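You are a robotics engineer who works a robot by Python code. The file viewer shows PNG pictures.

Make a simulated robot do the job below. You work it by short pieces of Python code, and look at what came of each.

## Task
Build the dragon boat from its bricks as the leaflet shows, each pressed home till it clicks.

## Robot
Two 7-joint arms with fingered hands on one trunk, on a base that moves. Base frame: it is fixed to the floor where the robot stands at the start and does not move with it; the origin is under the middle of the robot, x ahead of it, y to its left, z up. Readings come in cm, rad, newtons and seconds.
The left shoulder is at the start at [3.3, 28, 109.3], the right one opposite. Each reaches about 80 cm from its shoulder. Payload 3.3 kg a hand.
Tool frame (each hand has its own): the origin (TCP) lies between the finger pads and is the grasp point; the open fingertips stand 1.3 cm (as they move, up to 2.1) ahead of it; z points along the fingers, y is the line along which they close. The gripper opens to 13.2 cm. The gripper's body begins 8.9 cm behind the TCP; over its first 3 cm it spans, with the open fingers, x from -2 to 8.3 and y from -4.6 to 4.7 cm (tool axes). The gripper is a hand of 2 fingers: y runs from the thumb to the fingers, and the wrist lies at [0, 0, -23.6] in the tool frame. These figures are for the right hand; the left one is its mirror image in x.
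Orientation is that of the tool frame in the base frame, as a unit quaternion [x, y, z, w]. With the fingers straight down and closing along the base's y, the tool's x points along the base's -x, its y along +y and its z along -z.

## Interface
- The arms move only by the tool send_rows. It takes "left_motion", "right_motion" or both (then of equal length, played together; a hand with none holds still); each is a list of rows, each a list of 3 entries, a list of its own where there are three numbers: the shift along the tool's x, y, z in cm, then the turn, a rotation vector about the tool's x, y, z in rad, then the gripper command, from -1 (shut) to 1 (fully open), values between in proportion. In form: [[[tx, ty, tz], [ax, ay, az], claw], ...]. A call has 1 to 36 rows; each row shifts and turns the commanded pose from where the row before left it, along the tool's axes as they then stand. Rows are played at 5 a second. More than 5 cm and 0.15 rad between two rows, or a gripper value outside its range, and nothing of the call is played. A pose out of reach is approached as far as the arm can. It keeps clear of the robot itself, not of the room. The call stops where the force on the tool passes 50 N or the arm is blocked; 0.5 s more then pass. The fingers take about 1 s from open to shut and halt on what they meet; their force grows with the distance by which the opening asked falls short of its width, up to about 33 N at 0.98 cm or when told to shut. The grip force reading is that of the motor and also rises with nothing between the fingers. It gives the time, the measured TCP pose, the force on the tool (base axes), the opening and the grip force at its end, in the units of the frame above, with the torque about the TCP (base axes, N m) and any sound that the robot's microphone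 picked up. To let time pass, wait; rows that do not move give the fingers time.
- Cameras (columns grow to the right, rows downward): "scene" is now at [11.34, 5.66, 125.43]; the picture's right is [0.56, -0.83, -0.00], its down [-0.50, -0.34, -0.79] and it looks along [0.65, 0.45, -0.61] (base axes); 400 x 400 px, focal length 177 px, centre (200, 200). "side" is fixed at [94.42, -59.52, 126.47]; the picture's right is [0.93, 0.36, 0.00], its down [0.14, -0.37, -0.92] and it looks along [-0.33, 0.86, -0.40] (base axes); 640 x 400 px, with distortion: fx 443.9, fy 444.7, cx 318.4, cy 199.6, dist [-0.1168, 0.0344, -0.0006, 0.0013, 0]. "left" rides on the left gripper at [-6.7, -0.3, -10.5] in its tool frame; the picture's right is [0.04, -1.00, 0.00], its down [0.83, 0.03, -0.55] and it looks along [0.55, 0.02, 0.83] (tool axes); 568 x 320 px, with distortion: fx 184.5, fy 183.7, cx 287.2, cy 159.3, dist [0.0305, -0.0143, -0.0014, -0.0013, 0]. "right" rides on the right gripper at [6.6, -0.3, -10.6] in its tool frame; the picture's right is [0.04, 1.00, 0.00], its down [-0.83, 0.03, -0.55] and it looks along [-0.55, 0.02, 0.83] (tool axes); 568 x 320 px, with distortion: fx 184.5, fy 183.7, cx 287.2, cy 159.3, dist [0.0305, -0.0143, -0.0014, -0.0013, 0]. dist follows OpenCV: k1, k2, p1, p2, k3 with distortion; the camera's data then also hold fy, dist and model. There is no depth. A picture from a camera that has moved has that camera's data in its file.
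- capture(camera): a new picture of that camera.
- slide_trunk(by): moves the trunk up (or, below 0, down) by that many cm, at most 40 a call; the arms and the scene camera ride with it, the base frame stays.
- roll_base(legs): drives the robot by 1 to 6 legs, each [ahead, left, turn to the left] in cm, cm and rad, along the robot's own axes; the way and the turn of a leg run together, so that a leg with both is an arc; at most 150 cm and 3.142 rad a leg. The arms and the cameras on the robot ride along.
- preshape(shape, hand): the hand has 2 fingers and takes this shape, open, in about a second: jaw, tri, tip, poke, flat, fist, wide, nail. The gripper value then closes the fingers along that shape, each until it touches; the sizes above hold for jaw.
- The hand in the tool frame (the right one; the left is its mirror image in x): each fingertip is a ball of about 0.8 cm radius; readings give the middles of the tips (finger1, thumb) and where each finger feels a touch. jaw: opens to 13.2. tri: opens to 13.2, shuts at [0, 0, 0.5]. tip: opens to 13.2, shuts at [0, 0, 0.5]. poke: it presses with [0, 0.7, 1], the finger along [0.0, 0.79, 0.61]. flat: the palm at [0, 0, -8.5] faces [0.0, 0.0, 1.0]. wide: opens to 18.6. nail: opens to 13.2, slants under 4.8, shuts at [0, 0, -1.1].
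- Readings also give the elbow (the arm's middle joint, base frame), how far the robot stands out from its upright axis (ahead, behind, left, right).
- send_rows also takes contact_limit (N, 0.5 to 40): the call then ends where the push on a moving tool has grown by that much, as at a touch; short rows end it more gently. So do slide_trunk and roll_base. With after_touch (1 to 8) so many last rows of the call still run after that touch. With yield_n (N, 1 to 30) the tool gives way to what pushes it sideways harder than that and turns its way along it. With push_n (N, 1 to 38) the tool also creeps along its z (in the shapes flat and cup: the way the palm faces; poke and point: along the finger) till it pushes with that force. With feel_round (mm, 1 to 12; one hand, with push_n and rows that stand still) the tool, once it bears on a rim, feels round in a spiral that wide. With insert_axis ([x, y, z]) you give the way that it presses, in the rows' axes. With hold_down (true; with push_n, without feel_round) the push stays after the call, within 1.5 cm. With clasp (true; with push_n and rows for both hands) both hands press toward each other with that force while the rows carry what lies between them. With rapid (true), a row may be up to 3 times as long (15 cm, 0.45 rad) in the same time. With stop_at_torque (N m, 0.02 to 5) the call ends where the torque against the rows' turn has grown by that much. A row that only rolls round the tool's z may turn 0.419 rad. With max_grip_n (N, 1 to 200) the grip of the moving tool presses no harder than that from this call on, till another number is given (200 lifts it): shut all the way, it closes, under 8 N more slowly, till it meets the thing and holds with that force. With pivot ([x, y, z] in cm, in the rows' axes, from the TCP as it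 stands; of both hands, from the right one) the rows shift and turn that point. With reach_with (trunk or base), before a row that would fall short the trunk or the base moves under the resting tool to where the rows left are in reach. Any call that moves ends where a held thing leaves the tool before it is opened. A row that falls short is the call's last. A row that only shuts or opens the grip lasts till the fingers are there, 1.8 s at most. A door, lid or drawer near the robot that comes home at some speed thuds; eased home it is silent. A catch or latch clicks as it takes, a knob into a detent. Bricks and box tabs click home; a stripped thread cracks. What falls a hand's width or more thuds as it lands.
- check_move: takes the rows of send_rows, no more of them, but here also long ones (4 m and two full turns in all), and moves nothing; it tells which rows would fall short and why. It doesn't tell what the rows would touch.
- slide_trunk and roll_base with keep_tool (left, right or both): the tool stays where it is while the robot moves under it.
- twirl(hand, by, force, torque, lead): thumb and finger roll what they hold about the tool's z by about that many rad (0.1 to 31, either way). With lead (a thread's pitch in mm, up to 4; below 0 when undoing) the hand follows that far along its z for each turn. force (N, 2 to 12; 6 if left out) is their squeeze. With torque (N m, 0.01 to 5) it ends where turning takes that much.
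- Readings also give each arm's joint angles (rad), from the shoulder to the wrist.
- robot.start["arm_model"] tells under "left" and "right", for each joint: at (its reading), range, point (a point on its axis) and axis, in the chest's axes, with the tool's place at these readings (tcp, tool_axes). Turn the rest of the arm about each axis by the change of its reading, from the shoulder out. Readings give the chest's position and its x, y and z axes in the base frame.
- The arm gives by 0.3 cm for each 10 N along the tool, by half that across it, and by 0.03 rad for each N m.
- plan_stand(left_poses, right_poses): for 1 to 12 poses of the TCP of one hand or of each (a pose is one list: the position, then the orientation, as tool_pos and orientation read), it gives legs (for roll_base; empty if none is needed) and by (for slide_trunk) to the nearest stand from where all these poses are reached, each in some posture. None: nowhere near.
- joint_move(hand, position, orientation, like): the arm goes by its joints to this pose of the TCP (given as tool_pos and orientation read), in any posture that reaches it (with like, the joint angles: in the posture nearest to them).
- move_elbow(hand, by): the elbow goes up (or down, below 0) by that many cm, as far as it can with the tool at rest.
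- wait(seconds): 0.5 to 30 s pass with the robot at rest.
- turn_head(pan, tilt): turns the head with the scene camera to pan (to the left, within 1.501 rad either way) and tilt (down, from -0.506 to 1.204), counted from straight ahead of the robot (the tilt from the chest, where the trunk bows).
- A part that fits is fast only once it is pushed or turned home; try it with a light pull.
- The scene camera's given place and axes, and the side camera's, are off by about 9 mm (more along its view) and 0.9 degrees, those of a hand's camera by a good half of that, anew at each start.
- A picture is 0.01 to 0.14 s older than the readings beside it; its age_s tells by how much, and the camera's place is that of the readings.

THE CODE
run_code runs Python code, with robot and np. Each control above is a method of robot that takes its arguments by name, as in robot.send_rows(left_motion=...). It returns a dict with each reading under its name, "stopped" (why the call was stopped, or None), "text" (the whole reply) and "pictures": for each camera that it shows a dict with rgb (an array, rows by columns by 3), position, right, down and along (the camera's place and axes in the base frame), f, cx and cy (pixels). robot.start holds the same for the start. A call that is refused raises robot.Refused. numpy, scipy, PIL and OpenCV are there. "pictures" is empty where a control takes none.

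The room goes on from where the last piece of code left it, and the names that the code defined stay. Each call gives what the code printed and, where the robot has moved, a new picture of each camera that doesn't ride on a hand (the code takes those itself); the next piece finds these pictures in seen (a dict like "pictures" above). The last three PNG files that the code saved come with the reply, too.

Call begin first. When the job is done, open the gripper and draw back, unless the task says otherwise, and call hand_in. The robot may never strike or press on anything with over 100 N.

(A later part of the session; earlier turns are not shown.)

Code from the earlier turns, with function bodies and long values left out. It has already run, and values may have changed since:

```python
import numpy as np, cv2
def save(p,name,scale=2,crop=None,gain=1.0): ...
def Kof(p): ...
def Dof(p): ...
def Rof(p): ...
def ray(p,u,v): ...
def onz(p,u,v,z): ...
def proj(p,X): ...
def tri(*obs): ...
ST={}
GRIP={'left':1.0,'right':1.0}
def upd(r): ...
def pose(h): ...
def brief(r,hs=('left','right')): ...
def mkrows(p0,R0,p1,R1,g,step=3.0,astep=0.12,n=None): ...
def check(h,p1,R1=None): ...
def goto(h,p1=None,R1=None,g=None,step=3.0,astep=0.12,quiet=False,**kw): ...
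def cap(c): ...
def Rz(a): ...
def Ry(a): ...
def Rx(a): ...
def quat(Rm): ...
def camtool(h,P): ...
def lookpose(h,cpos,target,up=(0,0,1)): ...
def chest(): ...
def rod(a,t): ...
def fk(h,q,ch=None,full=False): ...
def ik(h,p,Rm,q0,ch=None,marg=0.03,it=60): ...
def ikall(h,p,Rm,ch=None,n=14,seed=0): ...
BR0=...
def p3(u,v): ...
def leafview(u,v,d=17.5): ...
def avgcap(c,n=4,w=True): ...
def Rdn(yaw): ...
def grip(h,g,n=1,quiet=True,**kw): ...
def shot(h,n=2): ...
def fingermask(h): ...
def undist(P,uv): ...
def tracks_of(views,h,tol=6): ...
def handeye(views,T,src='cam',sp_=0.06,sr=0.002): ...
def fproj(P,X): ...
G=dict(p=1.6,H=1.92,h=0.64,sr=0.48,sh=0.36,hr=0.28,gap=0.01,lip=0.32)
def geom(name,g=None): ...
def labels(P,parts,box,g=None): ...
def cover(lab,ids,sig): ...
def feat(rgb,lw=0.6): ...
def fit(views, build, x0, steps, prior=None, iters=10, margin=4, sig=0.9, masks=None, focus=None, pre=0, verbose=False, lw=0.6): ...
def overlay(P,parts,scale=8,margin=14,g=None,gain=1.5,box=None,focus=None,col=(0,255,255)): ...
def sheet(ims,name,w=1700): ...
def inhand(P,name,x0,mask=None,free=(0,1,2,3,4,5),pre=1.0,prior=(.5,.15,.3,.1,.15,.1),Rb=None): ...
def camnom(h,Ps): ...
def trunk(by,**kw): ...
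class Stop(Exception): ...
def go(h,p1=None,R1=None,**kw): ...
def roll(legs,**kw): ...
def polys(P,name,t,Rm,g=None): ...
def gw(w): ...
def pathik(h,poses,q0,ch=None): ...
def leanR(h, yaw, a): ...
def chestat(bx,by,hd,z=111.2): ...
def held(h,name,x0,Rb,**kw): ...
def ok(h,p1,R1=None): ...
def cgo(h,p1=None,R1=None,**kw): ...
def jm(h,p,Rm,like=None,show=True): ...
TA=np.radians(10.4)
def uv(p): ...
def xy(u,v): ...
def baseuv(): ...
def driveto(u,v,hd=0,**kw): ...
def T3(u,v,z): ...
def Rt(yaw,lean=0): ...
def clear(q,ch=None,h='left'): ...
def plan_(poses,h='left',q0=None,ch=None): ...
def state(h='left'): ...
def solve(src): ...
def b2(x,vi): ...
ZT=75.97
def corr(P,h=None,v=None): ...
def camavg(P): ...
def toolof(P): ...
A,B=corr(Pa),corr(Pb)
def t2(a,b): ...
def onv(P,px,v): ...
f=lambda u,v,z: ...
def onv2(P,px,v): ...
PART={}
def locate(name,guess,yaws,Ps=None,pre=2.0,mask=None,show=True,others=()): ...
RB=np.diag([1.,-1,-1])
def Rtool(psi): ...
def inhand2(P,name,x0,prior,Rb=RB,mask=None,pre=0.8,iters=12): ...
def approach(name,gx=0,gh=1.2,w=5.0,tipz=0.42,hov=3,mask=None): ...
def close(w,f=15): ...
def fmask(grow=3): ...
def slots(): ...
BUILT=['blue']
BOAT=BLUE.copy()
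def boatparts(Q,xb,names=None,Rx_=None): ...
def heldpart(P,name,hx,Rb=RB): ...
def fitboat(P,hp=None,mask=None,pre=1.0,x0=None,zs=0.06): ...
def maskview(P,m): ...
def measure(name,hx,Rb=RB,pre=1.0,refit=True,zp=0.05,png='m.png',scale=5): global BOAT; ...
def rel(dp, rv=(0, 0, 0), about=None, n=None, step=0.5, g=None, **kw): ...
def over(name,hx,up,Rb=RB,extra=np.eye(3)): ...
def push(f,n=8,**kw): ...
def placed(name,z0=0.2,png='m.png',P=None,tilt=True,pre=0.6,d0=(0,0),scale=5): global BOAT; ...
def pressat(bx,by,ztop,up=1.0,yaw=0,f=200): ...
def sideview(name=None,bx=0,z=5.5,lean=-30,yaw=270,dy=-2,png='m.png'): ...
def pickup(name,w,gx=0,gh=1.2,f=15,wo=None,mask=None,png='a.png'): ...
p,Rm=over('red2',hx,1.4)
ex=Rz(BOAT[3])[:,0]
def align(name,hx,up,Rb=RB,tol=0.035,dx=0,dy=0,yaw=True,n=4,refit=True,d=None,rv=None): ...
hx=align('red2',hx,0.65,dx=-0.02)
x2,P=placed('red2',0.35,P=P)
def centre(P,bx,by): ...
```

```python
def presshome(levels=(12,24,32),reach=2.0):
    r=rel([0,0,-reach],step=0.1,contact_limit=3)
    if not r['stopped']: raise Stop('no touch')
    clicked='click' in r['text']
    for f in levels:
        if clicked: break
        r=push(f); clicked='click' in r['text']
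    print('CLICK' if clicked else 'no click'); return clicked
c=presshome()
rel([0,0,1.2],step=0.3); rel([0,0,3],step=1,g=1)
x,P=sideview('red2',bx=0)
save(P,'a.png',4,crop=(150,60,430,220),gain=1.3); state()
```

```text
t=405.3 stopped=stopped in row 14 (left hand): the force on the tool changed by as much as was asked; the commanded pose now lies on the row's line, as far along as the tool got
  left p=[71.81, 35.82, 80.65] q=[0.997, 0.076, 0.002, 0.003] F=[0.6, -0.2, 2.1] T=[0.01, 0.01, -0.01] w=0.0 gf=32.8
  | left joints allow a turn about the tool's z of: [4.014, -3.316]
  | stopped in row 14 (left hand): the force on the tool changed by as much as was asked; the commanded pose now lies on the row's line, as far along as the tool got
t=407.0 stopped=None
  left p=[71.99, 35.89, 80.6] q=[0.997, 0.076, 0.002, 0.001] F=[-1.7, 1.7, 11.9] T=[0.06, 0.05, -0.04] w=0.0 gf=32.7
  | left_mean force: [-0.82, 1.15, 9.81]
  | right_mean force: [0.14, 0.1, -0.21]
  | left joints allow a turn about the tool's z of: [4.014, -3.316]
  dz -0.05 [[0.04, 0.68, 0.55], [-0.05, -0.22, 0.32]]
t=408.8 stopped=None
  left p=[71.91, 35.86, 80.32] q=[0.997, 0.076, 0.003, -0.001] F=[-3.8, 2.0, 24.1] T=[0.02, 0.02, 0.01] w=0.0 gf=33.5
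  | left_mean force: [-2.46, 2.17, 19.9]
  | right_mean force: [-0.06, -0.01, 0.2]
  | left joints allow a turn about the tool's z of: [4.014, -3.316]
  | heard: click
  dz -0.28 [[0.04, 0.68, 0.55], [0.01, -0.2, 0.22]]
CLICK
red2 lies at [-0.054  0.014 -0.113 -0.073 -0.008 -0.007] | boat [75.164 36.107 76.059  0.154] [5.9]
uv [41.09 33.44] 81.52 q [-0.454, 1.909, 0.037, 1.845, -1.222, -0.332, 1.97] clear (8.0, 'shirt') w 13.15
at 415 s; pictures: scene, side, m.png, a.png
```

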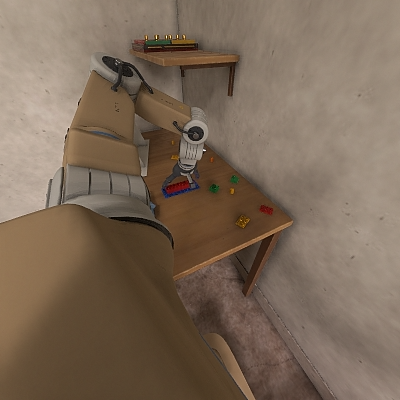

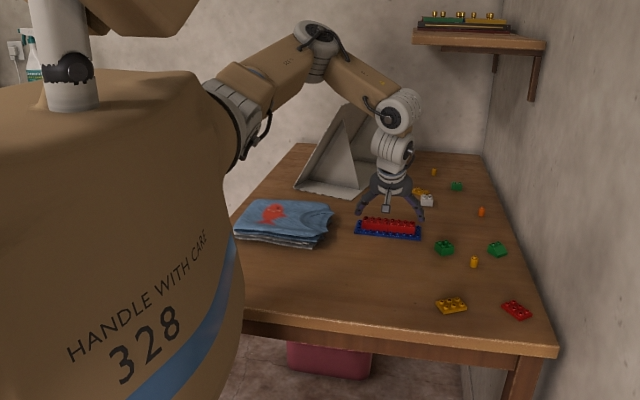

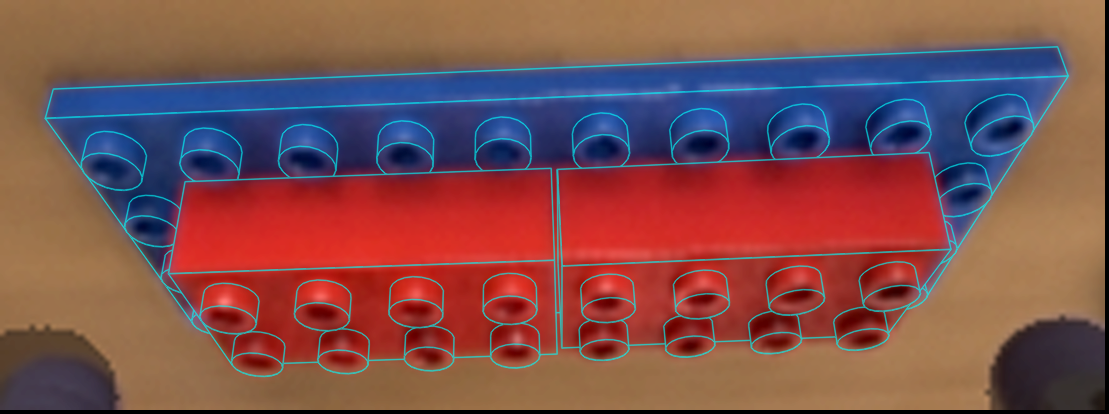

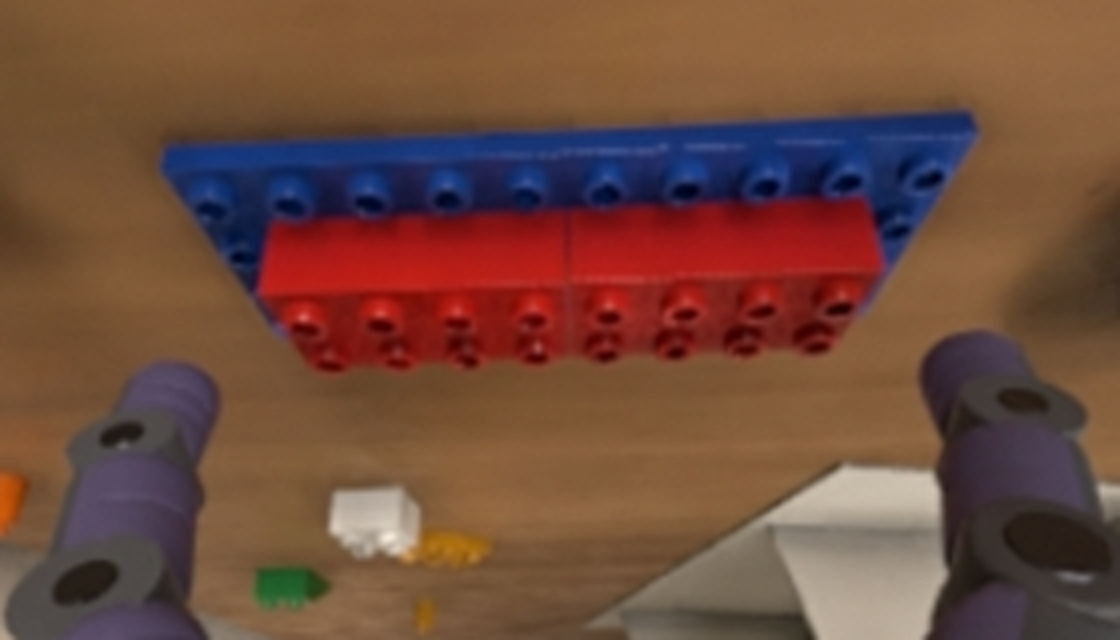

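```python
BUILT.append('red2')
cgo('left',T3(45,14,85),Rt(200,0)); 
driveto(22,-38); state()
upd(robot.preshape(shape='nail',hand='left')); GRIP['left']=1
g=onz(B,722/2.5,380/2.5,ZT+.6); print(uv(g))
cgo('left',np.r_[g[:2],82],Rt(200,0),g=gw(6)); state()
P=shot('left')
x=locate('yp1',g,[TA+np.radians(a) for a in(0,30)],Ps=[P]); save(P,'l.png',2)
```

```text
roll [69.83, -39.1, 0.181] None []
base uv (array([ 22.211, -37.689]), np.float64(-0.029463908132100237)) stands out [35.8, 30.4, 60.6, 77.4]
uv [53.04  9.33] 84.98 q [-0.436, 2.087, 0.239, 2.011, -1.094, 0.286, 1.049] clear (13.1, 'wall') w 13.15
[54.163  7.518]
uv [54.07  7.54] 82.1 q [-0.611, 2.138, 0.302, 2.014, -0.991, 0.215, 1.133] clear (12.1, 'wall') w 9.81
yp1 [93.161 10.588  0.624] uv [54.128  6.971] yawT 25.3 res 3.7
at 422 s; pictures: scene, side, loc.png, l.png
```

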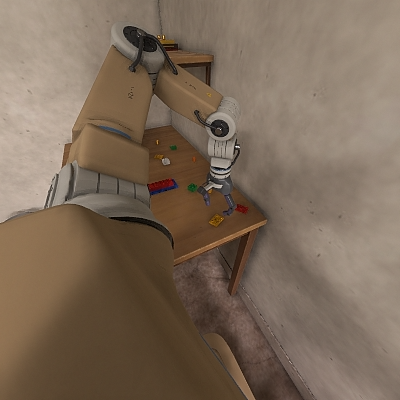

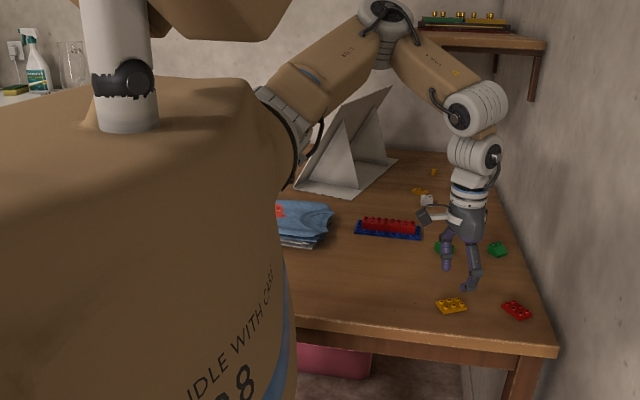

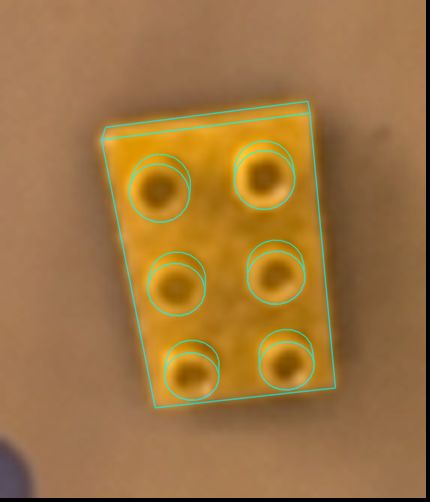

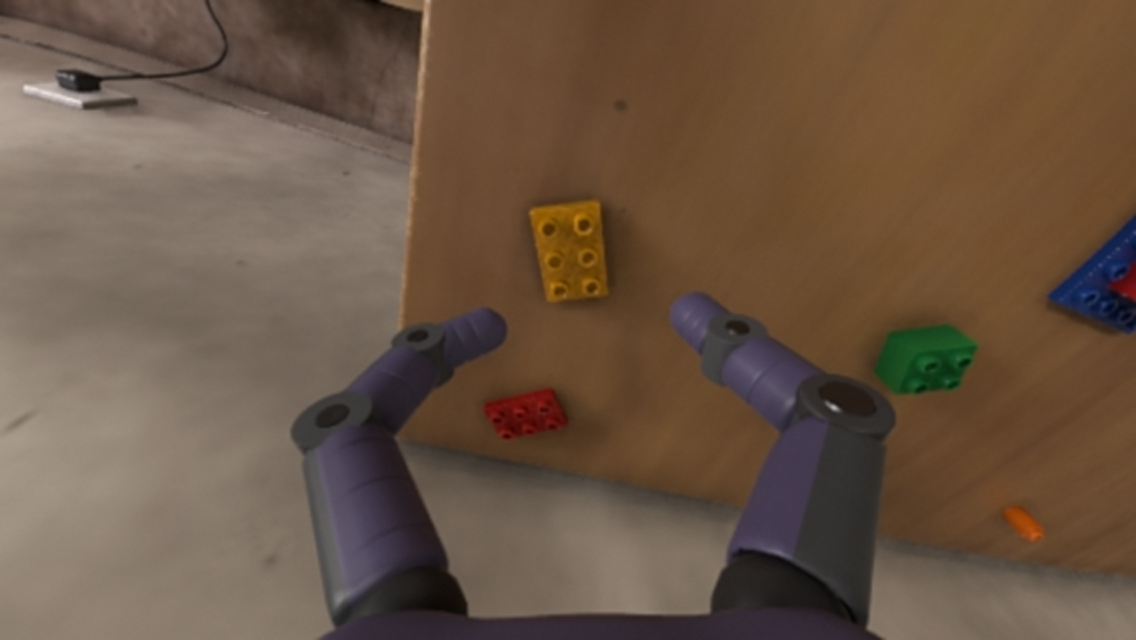

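```python
def naildown(name,gx=0,w=4.3):
    x=PART[name]; Rm=Rtool(x[2]); pg=np.r_[x[:2],ZT+1.6]+Rm[:,0]*gx
    cgo('left',pg+[0,0,1.5],Rm,g=gw(w),step=1.5); grip('left',gw(w),3)
    go('left',pg,Rm,step=0.5,contact_limit=3)
    P=shot('left'); x=locate(name,x,[x[2]],Ps=[P],pre=0.8,mask=fmask(0))
    tp,tR=toolof(P); ft=np.mean(ST['left_fingertips'],0); Rn=Rtool(x[2]); e=np.r_[x[:2],0]+Rn[:,0]*gx-(tp+tR@[0,ft[1],0]); e[2]=0; print('trim',e,ST['left_fingertips'],ST['left_width'])
    go('left',pose('left')[0]+e,Rn@tR.T@pose('left')[1],step=0.2)
    r=goto('left',pose('left')[0]-[0,0,2.4],None,step=0.1,contact_limit=2.5)
    if not r['stopped']: raise Stop('no touch')
    print(ST['left_fingertips'],ST.get('left_touch'))
    return shot('left')
P=naildown('yp1'); save(P,'a.png',5,crop=(190,100,400,230),gain=1.3)
```

```text
yp1 [93.078 10.578  0.622] uv [54.045  6.977] yawT 25.2 res 4.2
trim [ 0.042 -0.067  0.   ] [[-0.06, 2.86, -1.14], [0.02, -2.99, -1.17]] 4.18
t=431.1 stopped=stopped in row 20 (left hand): the force on the tool changed by as much as was asked; the commanded pose now lies on the row's line, as far along as the tool got
  left p=[93.23, 10.4, 75.71] q=[0.952, 0.306, -0.001, 0.0] F=[-0.4, -0.6, 1.8] T=[-0.07, -0.01, -0.01] w=4.19 gf=0.1
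  | left_touch: [[-0.04, 2.57, -0.32], -]
  | left joints allow a turn about the tool's z of: [4.363, -1.745]
  | stopped in row 20 (left hand): the force on the tool changed by as much as was asked; the commanded pose now lies on the row's line, as far along as the tool got
[[-0.06, 2.86, -1.14], [0.02, -2.99, -1.17]] [[-0.04, 2.57, -0.32], None]
at 432 s; pictures: scene, side, loc.png, a.png
```

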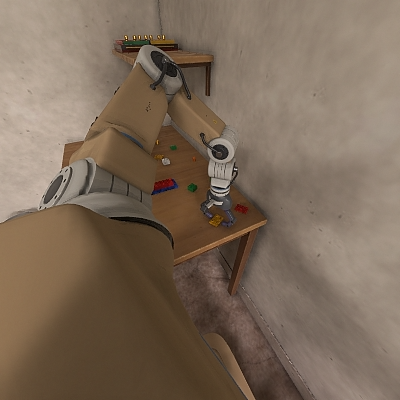

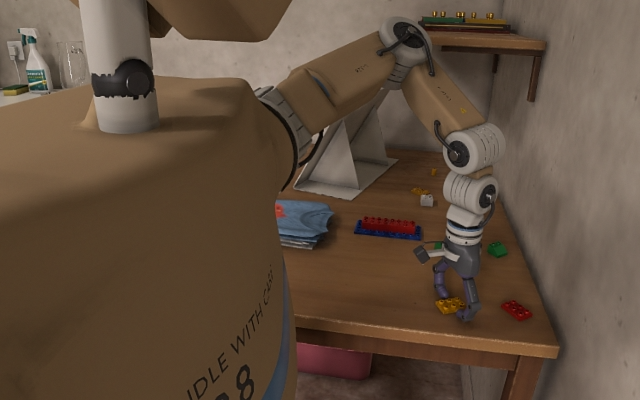

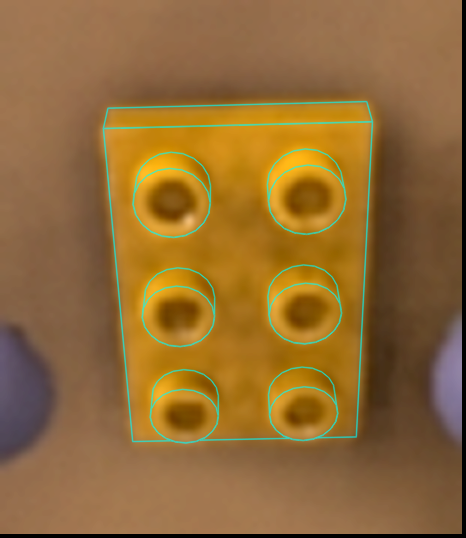

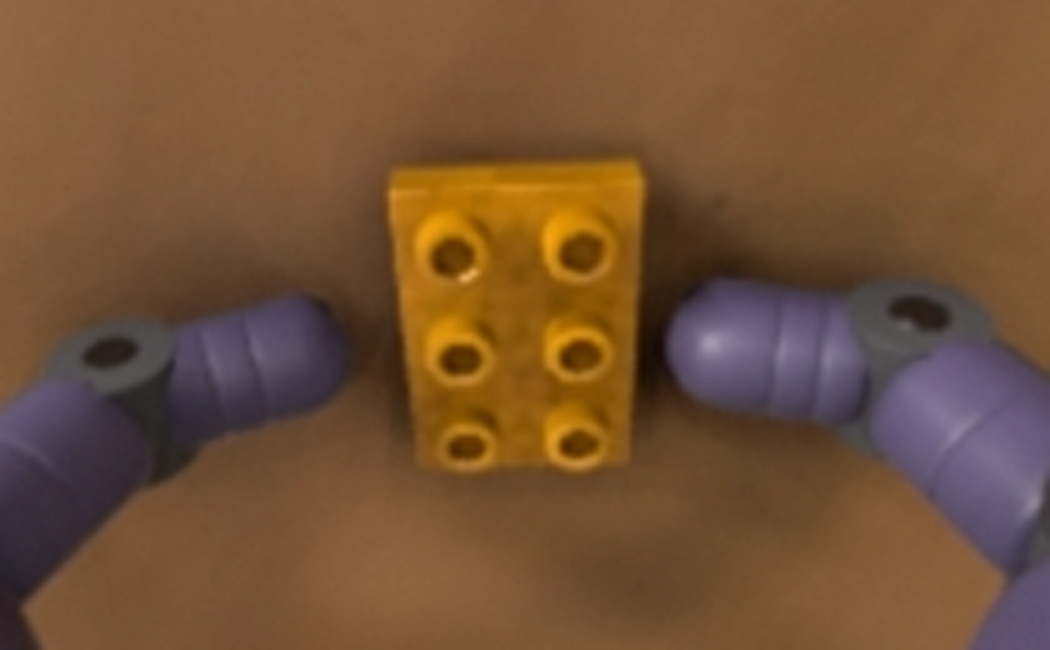

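```python
GRIP['left']=-1
r=upd(robot.send_rows(left_motion=[[[0,0,0],[0,0,0],-1]]*8,push_n=3,max_grip_n=5)); brief(r,('left',)); print(ST['left_fingertips'])
Pc=shot('left'); tp,tR=toolof(Pc); x0=np.r_[tR.T@(np.r_[PART['yp1'][:2],ZT]-tp),0,0,0]; print('expected',x0)
h0,im0=inhand2(Pc,'yp1',x0,[.3,.3,.1,.1,.1,.1],mask=fmask(0)); print(h0)
r=goto('left',pose('left')[0]+[0,0,1.6],None,step=0.8); print(ST['left_fingertips'])
Pl=shot('left'); h1,im1=inhand2(Pl,'yp1',h0,[.3,.3,.1,.1,.1,.1],mask=fmask(0)); print(h1); sheet([im0,im1],'a.png'); save(Pl,'b.png',5,crop=(190,100,400,230),gain=1.3)
```

```text
t=434.5 stopped=None
  left p=[93.21, 10.41, 75.67] q=[0.952, 0.306, -0.002, -0.001] F=[-0.9, 0.7, 2.7] T=[0.01, 0.03, -0.05] w=2.73 gf=5.2
  | left_mean force: [-0.73, 0.38, 2.7]
  | left_touch: [[-0.05, 1.44, -0.93], [0.0, -1.68, -0.89]]
  | right_mean force: [0.22, -0.08, 0.07]
  | left joints allow a turn about the tool's z of: [4.363, -1.745]
[[0.0, 1.95, -1.04], [0.03, -2.33, -1.21]]
expected [ 0.011 -0.156 -0.337  0.     0.     0.   ]
[-0.005 -0.083 -0.307  0.008  0.022 -0.009]
t=435.9 stopped=None
  left p=[93.13, 10.49, 77.1] q=[0.952, 0.306, -0.001, 0.0] F=[-0.2, 0.1, 1.1] T=[-0.01, 0.02, 0.0] w=2.62 gf=4.8
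  | left_touch: [[0.08, 1.46, -0.39], [-0.06, -1.75, -0.42]]
  | left joints allow a turn about the tool's z of: [4.363, -1.745]
[[0.0, 1.95, -1.04], [0.05, -2.19, -1.22]]
[-0.017 -0.047  0.057  0.006  0.011 -0.005]
at 436 s; pictures: scene, side, a.png, b.png
```

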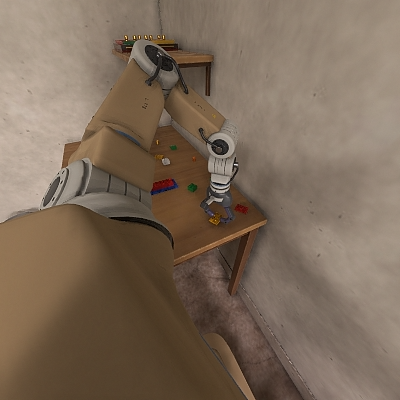

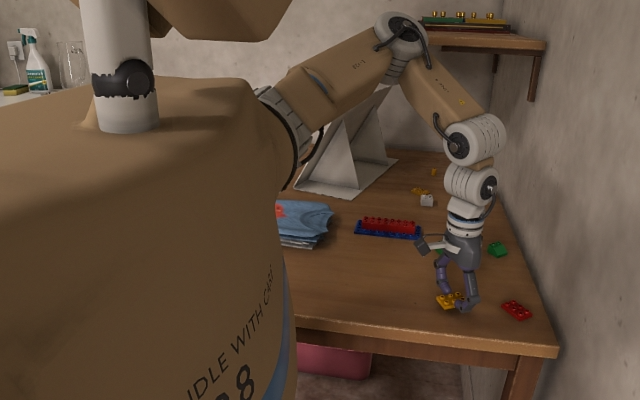

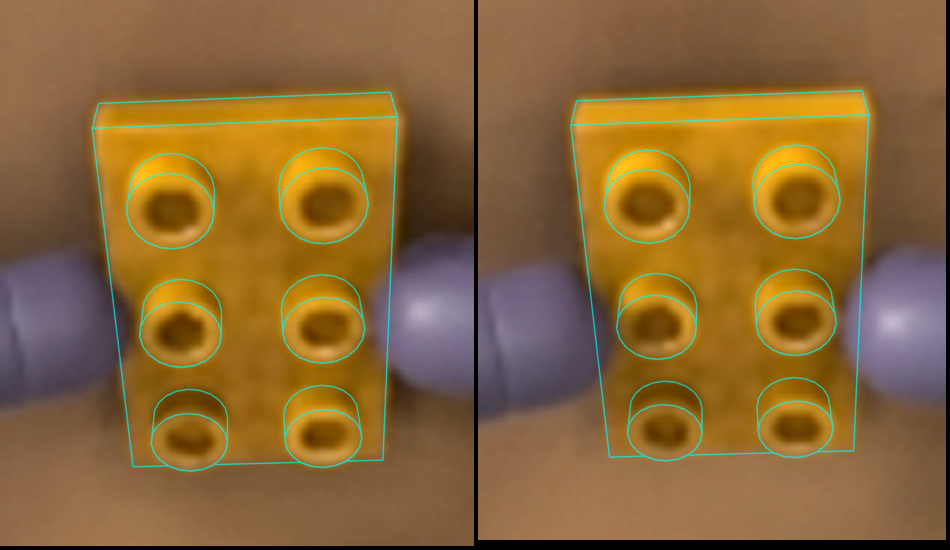

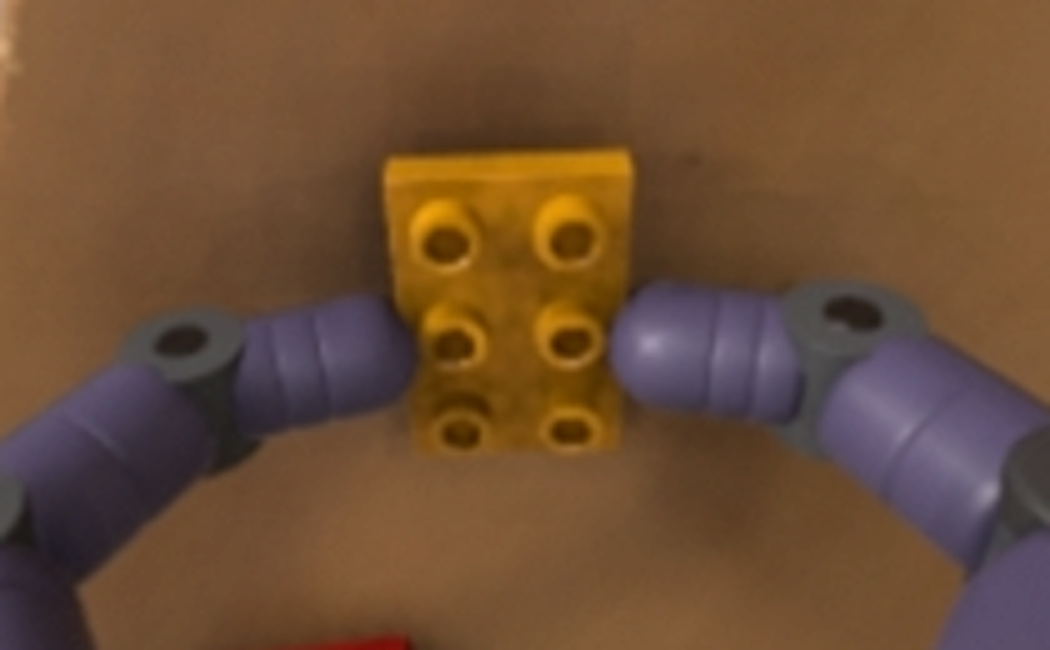

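```python
def hold(name,hx,Rb=RB,zp=0.1):
    P=shot('left'); h,im=inhand2(P,name,hx,[.3,.3,zp,.1,.1,.1],Rb=Rb,mask=fmask(0),pre=0.5); print('hold',h,ST['left_width'],ST.get('left_touch')); return h
upd(robot.wait(seconds=4)); h2=hold('yp1',h1)
p0,R0=pose('left')
go('left',T3(50,14,p0[2]),Rt(190,0),step=1,astep=0.05); h3=hold('yp1',h2)
upd(robot.wait(seconds=4)); h4=hold('yp1',h3)
```

```text
hold [0.007 0.022 0.117 0.017 0.004 0.002] 2.56 [[0.03, 1.56, -0.39], [0.01, -1.7, -0.4]]
hold [-0.    -0.042  0.136  0.027  0.006 -0.006] 2.49 [[-0.01, 1.48, -0.38], [0.06, -1.57, -0.46]]
hold [-0.004 -0.041  0.129  0.025  0.006 -0.006] 2.49 [[-0.06, 1.55, -0.36], [-0.01, -1.63, -0.43]]
at 448 s; pictures: scene, side
```

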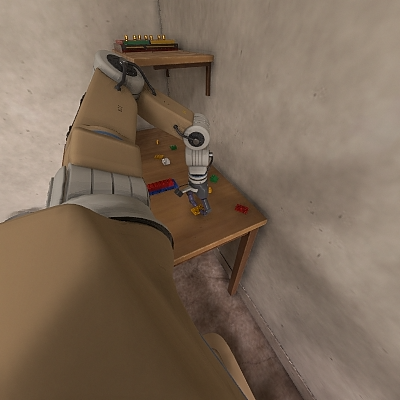

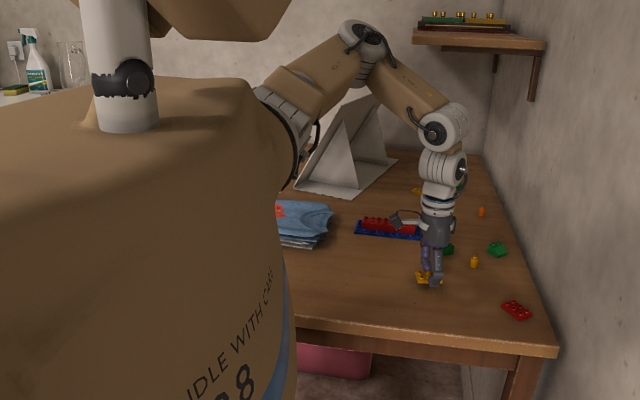

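```python
hx=h4.copy(); hx[3]=0; hx[4]=0
p,Rm=over('yp1',hx,1.0); ey=Rz(BOAT[3])[:,1]
cgo('left',np.r_[(p-ey*8.5)[:2],pose('left')[0][2]+0.3],Rm,step=1,astep=0.05)
hx=hold('yp1',h4,zp=0.05)
p,Rm=over('yp1',hx*[1,1,1,0,0,1],1.0)
cgo('left',p-ey*8,Rm,step=0.7,astep=0.05)
cgo('left',p,Rm,step=0.7,astep=0.05,contact_limit=3); state()
d,rv,hx,P=measure('yp1',hx,zp=0.02)
```

```text
hold [-0.007 -0.036  0.122  0.036  0.015 -0.005] 2.49 [[0.01, 1.46, -0.39], [0.05, -1.55, -0.42]]
uv [46.57 35.1 ] 79.92 q [-0.639, 1.962, -0.229, 1.047, -0.794, 0.695, -0.155] clear (8.3, 'shelf') w 2.39
yp1 offset from slot [-0.04   0.105  1.192] rot [ 0.016  0.002 -0.005] | boat [75.094 35.974 76.113  0.155] | in hand [-0.057 -0.082  0.107  0.007 -0.003  0.   ] [4.9]
at 458 s; pictures: scene, side, m.png
```

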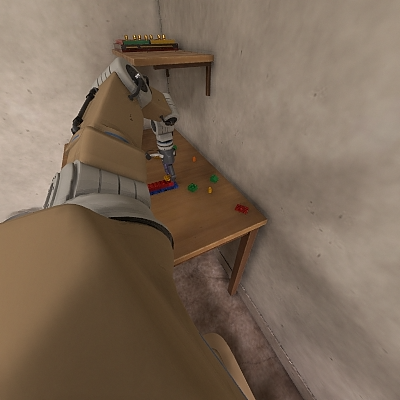

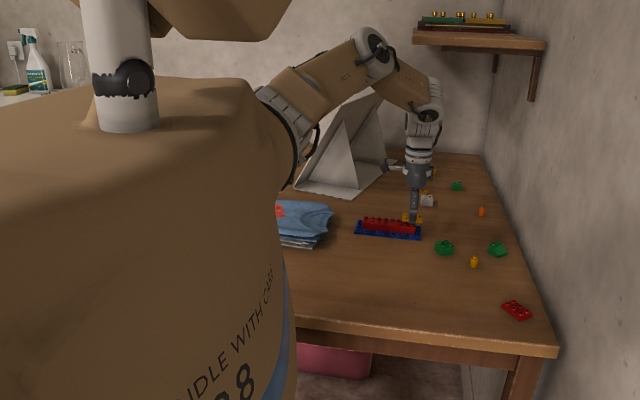

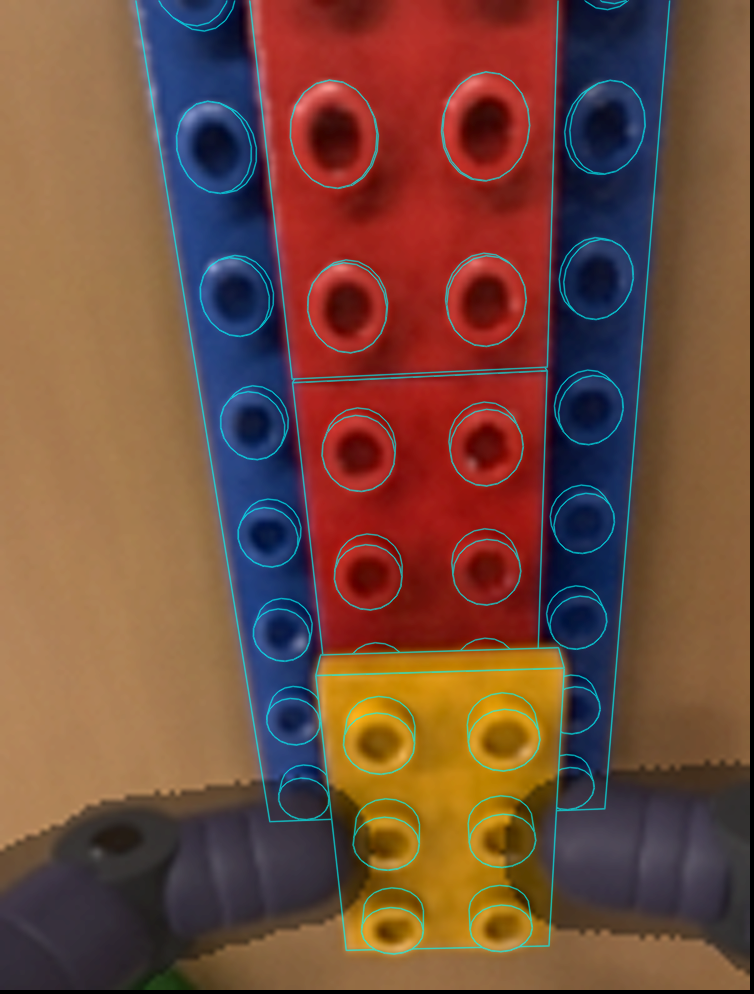

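```python
hx=align('yp1',hx,0.65,d=d,rv=rv,n=3)
r=rel([0,0,-0.8],step=0.05,contact_limit=2)
d,rv,h_,P=measure('yp1',hx,pre=0.3,zp=0.05); print(ST['left_ft_force'],ST['left_wrist_torque'],ST['left_touch'],ST['left_width'])
```

```text
yp1 offset from slot [ 0.069 -0.019  0.602] rot [0.02  0.001 0.001] | boat [75.104 35.986 76.131  0.156] | in hand [-0.066 -0.085  0.107  0.012 -0.001  0.002] [4.7]
yp1 offset from slot [ 0.032 -0.016  0.649] rot [ 0.019 -0.     0.001] | boat [75.176 35.952 76.105  0.156] | in hand [-0.064 -0.084  0.107  0.01  -0.001  0.003] [4.9]
t=462.5 stopped=stopped in row 8 (left hand): the force on the tool changed by as much as was asked; the commanded pose now lies on the row's line, as far along as the tool got
  left p=[80.6, 36.83, 79.08] q=[0.997, 0.079, 0.0, -0.004] F=[0.5, -0.7, -0.2] T=[-0.04, 0.0, -0.02] w=2.39 gf=4.3
  | left_touch: [[0.0, 1.55, -0.39], [-0.18, -1.7, -0.32]]
  | left joints allow a turn about the tool's z of: [4.014, -3.491]
  | stopped in row 8 (left hand): the force on the tool changed by as much as was asked; the commanded pose now lies on the row's line, as far along as the tool got
yp1 offset from slot [ 0.017 -0.011  0.299] rot [ 0.019  0.016 -0.004] | boat [74.985 35.98  76.177  0.159] | in hand [-0.075 -0.086  0.106  0.01  -0.018  0.002] [4.7]
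[-0.9, 0.1, -0.7] [-0.01, 0.03, -0.01] [[-0.03, 1.52, -0.39], [-0.12, -1.76, -0.31]] 2.39
at 463 s; pictures: scene, side, m.png
```

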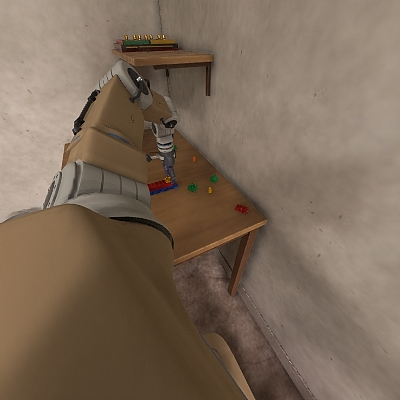

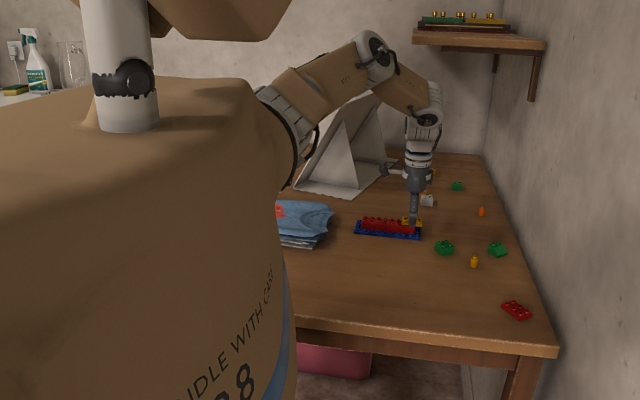

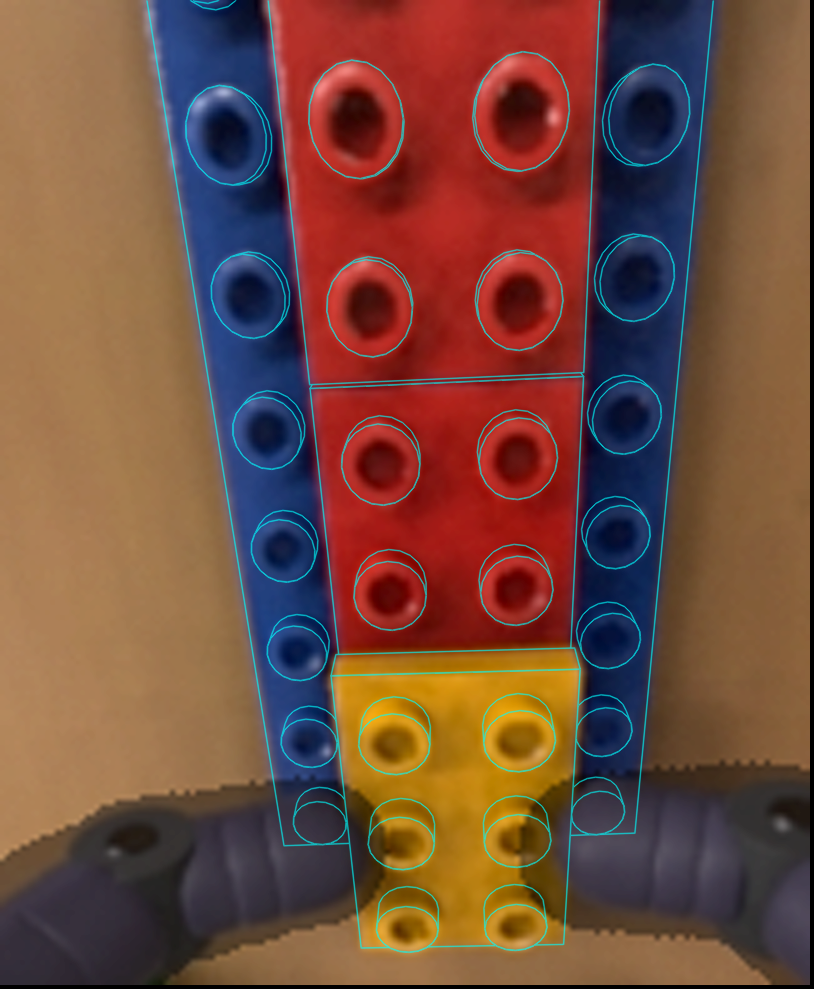

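```python
r=push(3,n=6)
d,rv,h_,P=measure('yp1',hx,pre=0.3,zp=0.1)
rel([0,0,0.07],n=1)
r=grip('left',gw(3.6),3,quiet=False); r=grip('left',gw(4.4),2)
rel([0,0,2.0],step=0.5)
x,P=placed('yp1',0.3,png='a.png')
```

```text
t=464.4 stopped=None
  left p=[80.72, 36.76, 79.06] q=[0.997, 0.079, 0.0, -0.004] F=[-0.2, 0.5, 3.1] T=[0.0, 0.05, 0.01] w=2.44 gf=5.4
  | left_mean force: [-0.34, 0.35, 2.58]
  | left_touch: [[-0.04, 1.35, -0.37], [-0.08, -1.7, -0.38]]
  | right_mean force: [-0.05, -0.05, 0.23]
  | left joints allow a turn about the tool's z of: [4.014, -3.491]
  dz -0.03 [[0.01, 1.82, -1.04], [0.01, -2.2, -1.07]]
yp1 offset from slot [ 0.015 -0.013  0.277] rot [ 0.013  0.021 -0.006] | boat [75.087 35.94  76.122  0.16 ] | in hand [-0.08  -0.083  0.079  0.005 -0.022  0.005] [4.9]
t=466.8 stopped=None
  left p=[80.62, 36.79, 78.85] q=[0.997, 0.079, 0.0, -0.004] F=[0.1, -0.7, -0.1] T=[0.02, -0.03, -0.01] w=3.55 gf=0.1
  | left_mean force: [0.29, 0.02, 0.63]
  | right_mean force: [0.17, -0.11, -0.15]
  | left joints allow a turn about the tool's z of: [4.014, -3.491]
yp1 lies at [-0.003 -0.     0.303  0.019  0.02  -0.003] | boat [75.008 35.974 76.084  0.16 ] [4.2]
at 469 s; pictures: scene, side, m.png, a.png
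```

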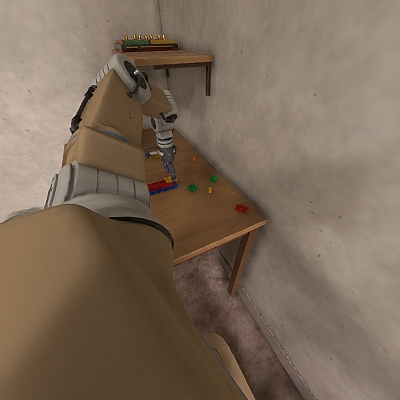

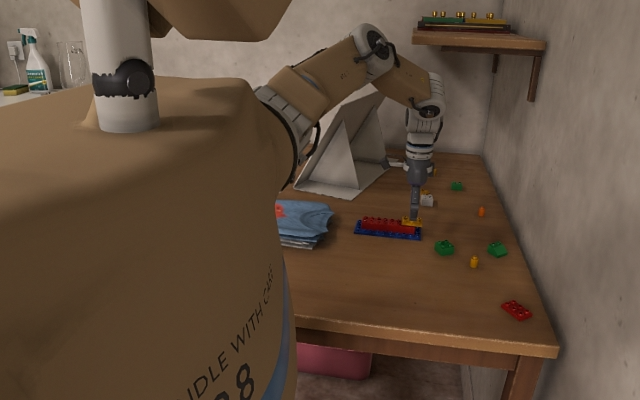

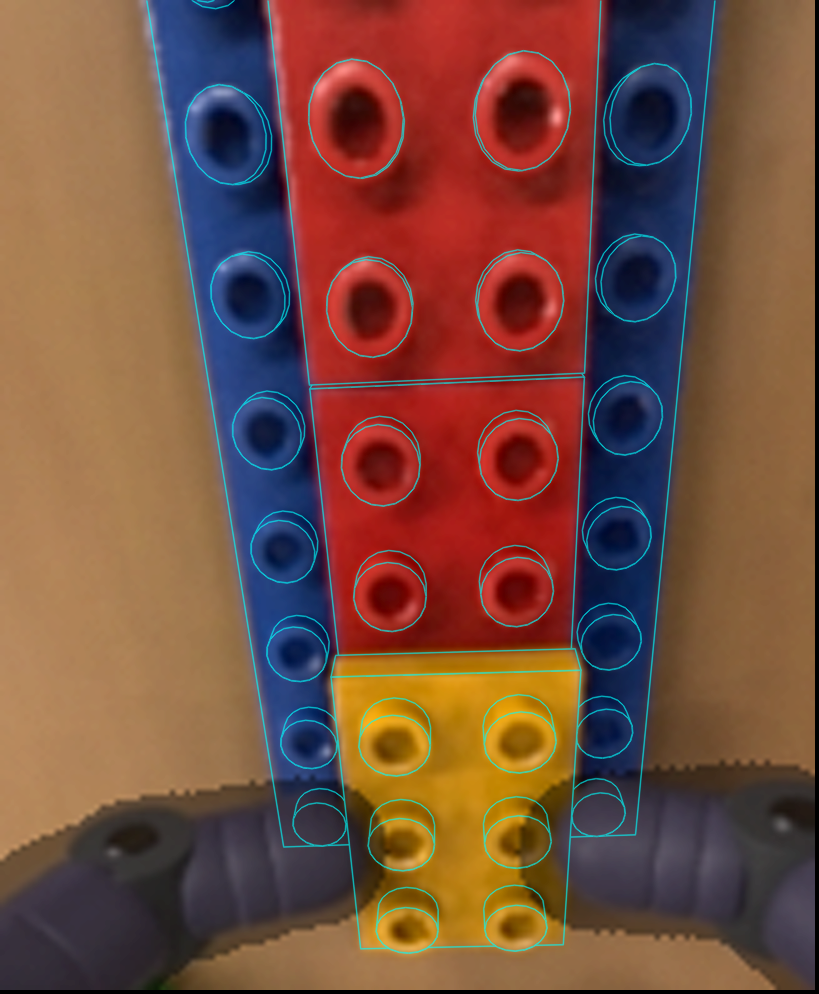

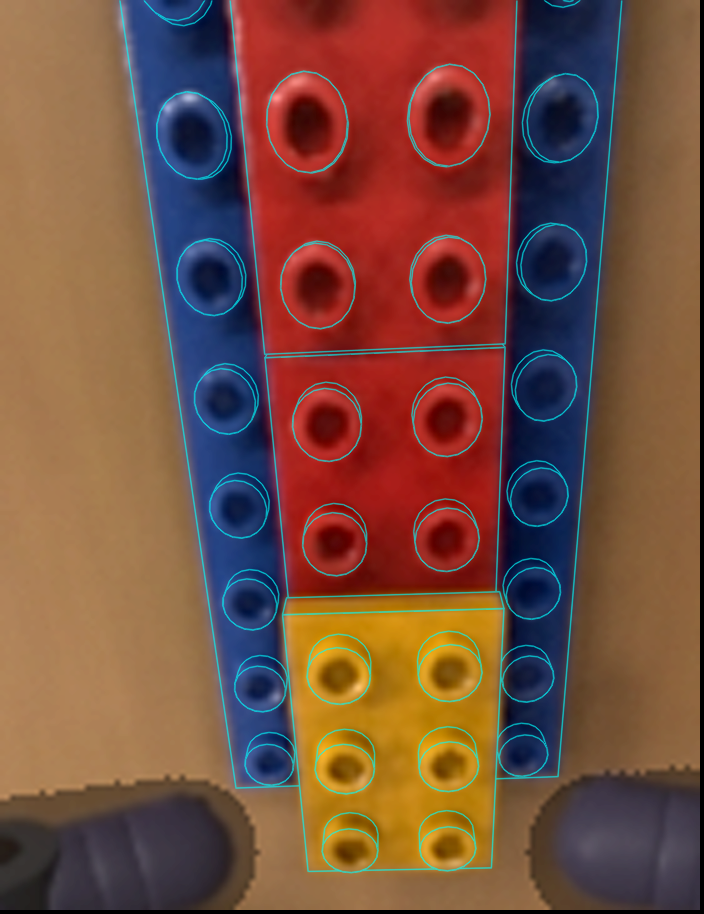

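```python
rel([0,0,3.0],step=1)
upd(robot.preshape(shape='jaw',hand='left')); GRIP['left']=gw(3)
P,m=pressat(4.8,0,2*G['h']+G['H']+0.45+0.45)
x2,P=placed('yp1',0.3,P=P)
centre(P,4.8,0)
c=presshome((8,15,24))
rel([0,0,1.2],step=0.3); rel([0,0,3],step=1,g=1)
x,P=sideview('yp1',bx=2,z=6.5)
save(P,'a.png',4,crop=(150,60,430,220),gain=1.3); state()
```

```text
yp1 lies at [-0.003  0.034  0.421  0.032 -0.014  0.013] | boat [74.977 35.934 76.039  0.158] [3.8]
tips in boat [4.857 0.087 6.364]
t=479.9 stopped=stopped in row 14 (left hand): the force on the tool changed by as much as was asked; the commanded pose now lies on the row's line, as far along as the tool got
  left p=[79.6, 36.7, 81.25] q=[0.997, 0.079, -0.001, 0.001] F=[0.4, -0.4, 0.6] T=[0.01, 0.03, 0.0] w=0.0 gf=32.8
  | left joints allow a turn about the tool's z of: [4.189, -3.665]
  | stopped in row 14 (left hand): the force on the tool changed by as much as was asked; the commanded pose now lies on the row's line, as far along as the tool got
t=481.6 stopped=None
  left p=[79.74, 36.6, 81.05] q=[0.997, 0.08, -0.002, -0.002] F=[-2.8, 1.6, 7.5] T=[-0.02, 0.04, -0.01] w=0.0 gf=32.4
  | left_mean force: [-1.53, 0.64, 5.8]
  | right_mean force: [-0.27, 0.21, -0.16]
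  | left joints allow a turn about the tool's z of: [4.189, -3.665]
  dz -0.2 [[-0.05, 0.38, 0.5], [0.03, -0.51, 0.31]]
t=483.4 stopped=None
  left p=[79.94, 36.66, 80.84] q=[0.997, 0.08, -0.001, -0.003] F=[-2.0, 1.3, 16.1] T=[-0.05, 0.1, 0.02] w=0.0 gf=32.8
  | left_mean force: [-1.36, 0.72, 12.57]
  | right_mean force: [0.14, 0.03, 0.12]
  | left joints allow a turn about the tool's z of: [4.189, -3.665]
  | heard: click
  dz -0.21 [[-0.05, 0.38, 0.5], [0.03, -0.51, 0.31]]
CLICK
yp1 lies at [-0.025 -0.062  0.04  -0.007  0.012  0.016] | boat [75.069 35.919 75.988  0.156] [3.6]
uv [42.63 32.89] 82.53 q [0.517, 1.864, -0.862, 1.871, -1.192, -0.375, 1.698] clear (9.8, 'shirt') w 13.12
at 490 s; pictures: scene, side, m.png, a.png
```

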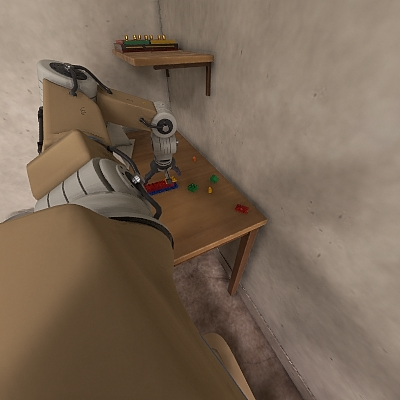

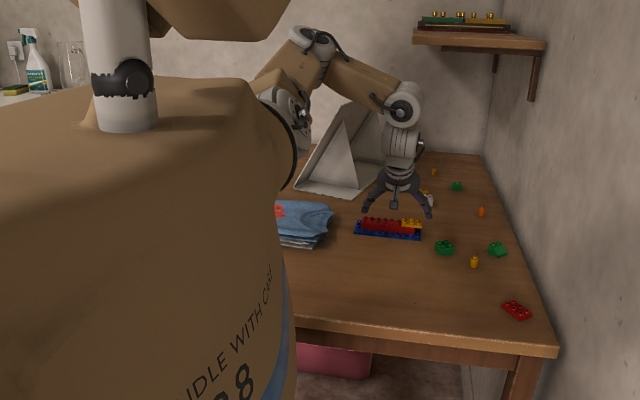

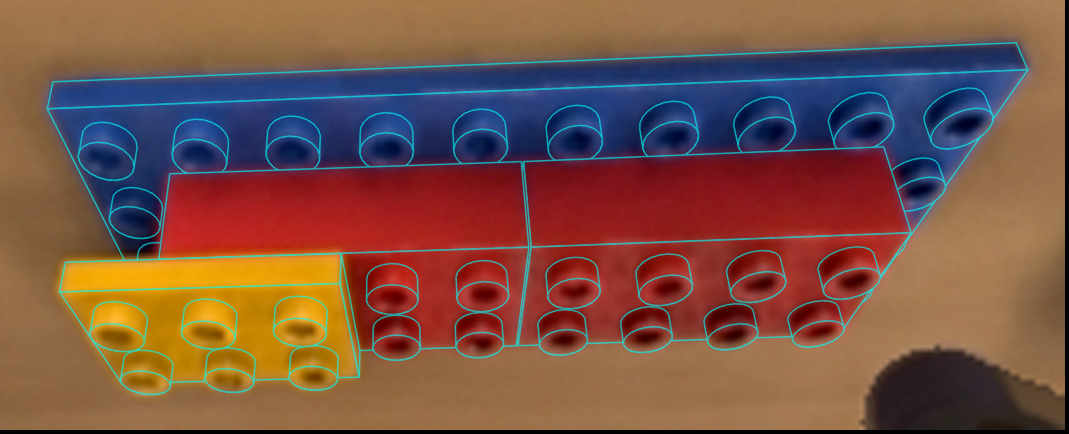

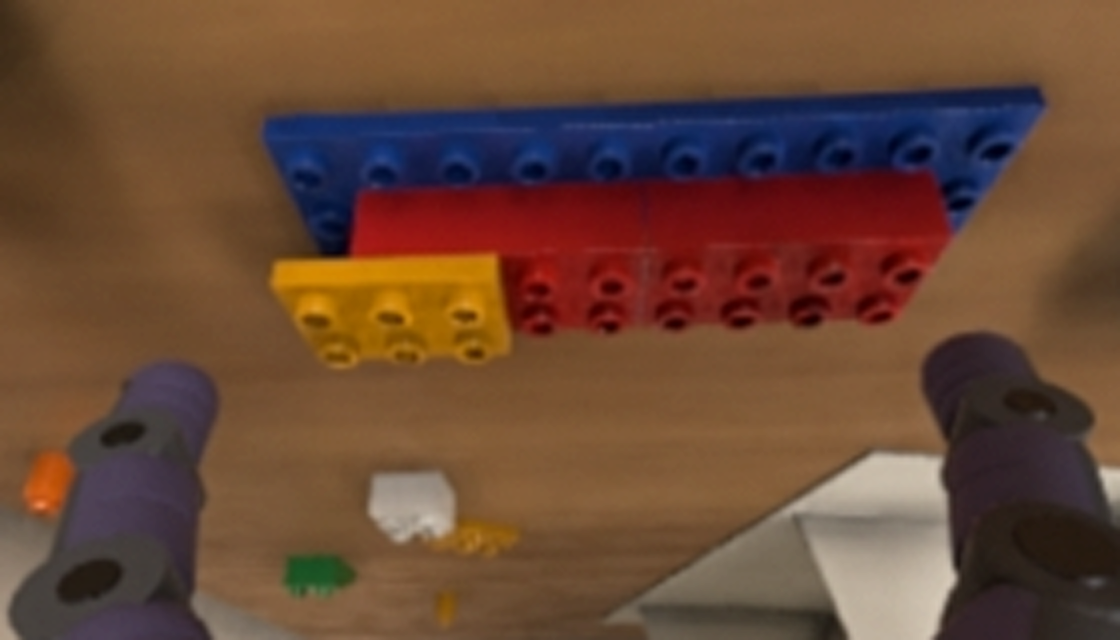

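```python
BUILT.append('yp1')
Q=corr(P)
for n,px,z in[('white',(412,505),1),('yp2',(478,538),.5),('g3',(318,575),1),('yc2',(446,605),1),('cone',(48,482),1)]:
    g=onz(Q,150+px[0]/4,60+px[1]/4,ZT+z); BR0[n]=g[:2]; print(n,uv(g))
q0=[-0.3,2.0,-0.5,1.2,-0.6,0.7,0]
for zt in(105,110):
    ch=chestat(*xy(36.5,-14),TA,zt); print('trunk',zt)
    plan_([(T3(52,56,82),Rt(180)),(T3(52,56,77.6),Rt(180)),(T3(50,62.5,80),Rt(150)),(T3(50,62.5,75.7),Rt(150)),(T3(62,68,77.3),Rt(90,25)),(T3(55.6,80.5,77.3),Rt(80,45)),(T3(66.8,50.7,77.3),Rt(0,20)),(T3(66.8,50.7,77.3),Rt(180,-20))],q0=q0,ch=ch)
```

```text
white [50.873 54.642]
yp2 [48.836 62.445]
g3 [60.107 68.056]
yc2 [53.789 79.031]
cone [65.575 49.86 ]
trunk 105
[52. 56.] 82.0 e 0.01 m 0.38 [ 0.22  2.19 -0.95  1.49 -0.81  0.67 -0.16] (-6.0, 'shelf')
[52. 56.] 77.6 e 0.0 m 0.48 [ 0.23  2.09 -0.99  1.49 -0.78  0.57 -0.15] (-4.0, 'shelf')
[50.  62.5] 80.0 e 0.0 m 0.51 [-0.02  2.05 -1.    1.11 -0.64  0.88 -0.77] (-4.5, 'shelf')
[50.  62.5] 75.7 e 0.0 m 0.61 [-0.04  1.95 -0.97  1.09 -0.64  0.8  -0.78] (-3.1, 'shelf')
[62. 68.] 77.3 e 0.0 m 0.5 [-0.57  2.07 -0.43  1.13 -0.59  0.35 -1.51] (-2.5, 'shelf')
[55.6 80.5] 77.3 e 0.01 m 0.76 [-0.39  1.78 -0.64  0.88 -0.31  0.06 -1.9 ] (2.1, 'shelf')
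[66.8 50.7] 77.3 e 0.0 m 0.23 [-0.41  2.34 -0.98  1.67  0.4   0.38 -2.56] (-3.2, 'shelf')
[66.8 50.7] 77.3 e 0.0 m 0.52 [ 0.2   2.04 -0.82  1.67 -0.47  0.37  0.17] (-4.0, 'shelf')
trunk 110
[52. 56.] 82.0 e 0.0 m 0.49 [ 0.15  2.08 -0.96  1.48 -0.75  0.57 -0.12] (-6.5, 'shelf')
[52. 56.] 77.6 e 0.0 m 0.6 [ 0.14  1.97 -0.98  1.45 -0.72  0.49 -0.12] (-5.4, 'shelf')
[50.  62.5] 80.0 e 0.0 m 0.63 [-0.13  1.94 -0.93  1.08 -0.6   0.8  -0.74] (-6.1, 'shelf')
[50.  62.5] 75.7 e 0.01 m 0.74 [-0.24  1.83 -0.81  1.01 -0.6   0.74 -0.76] (-4.6, 'shelf')
[62. 68.] 77.3 e 0.01 m 0.28 [-0.87  2.01 -0.23  1.04 -0.54  0.31 -1.48] (-3.7, 'shelf')
[55.6 80.5] 77.3 e 0.45 m 0.03 [-1.12  1.73 -0.04  0.78 -0.23  0.04 -1.83] (0.8, 'shelf')
[66.8 50.7] 77.3 e 0.02 m 0.34 [-0.59  2.23 -0.84  1.61  0.37  0.3  -2.58] (-4.7, 'shelf')
[66.8 50.7] 77.3 e 0.0 m 0.66 [ 0.09  1.9  -0.77  1.6  -0.45  0.29  0.12] (-5.5, 'shelf')
at 490 s; pictures: none, as the robot has not moved
```

```python
S0=robot.start['pictures']['side']; C0=robot.start['pictures']['scene']
upd(robot.turn_head(pan=0.9,tilt=0.25)); C3=avgcap('scene',3)
save(S0,'a.png',6,crop=(395,0,560,115)); save(C3,'b.png',3); save(C0,'c.png',6,crop=(80,50,245,120))
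```

```text
at 491 s; pictures: scene, side, a.png, b.png, c.png
```

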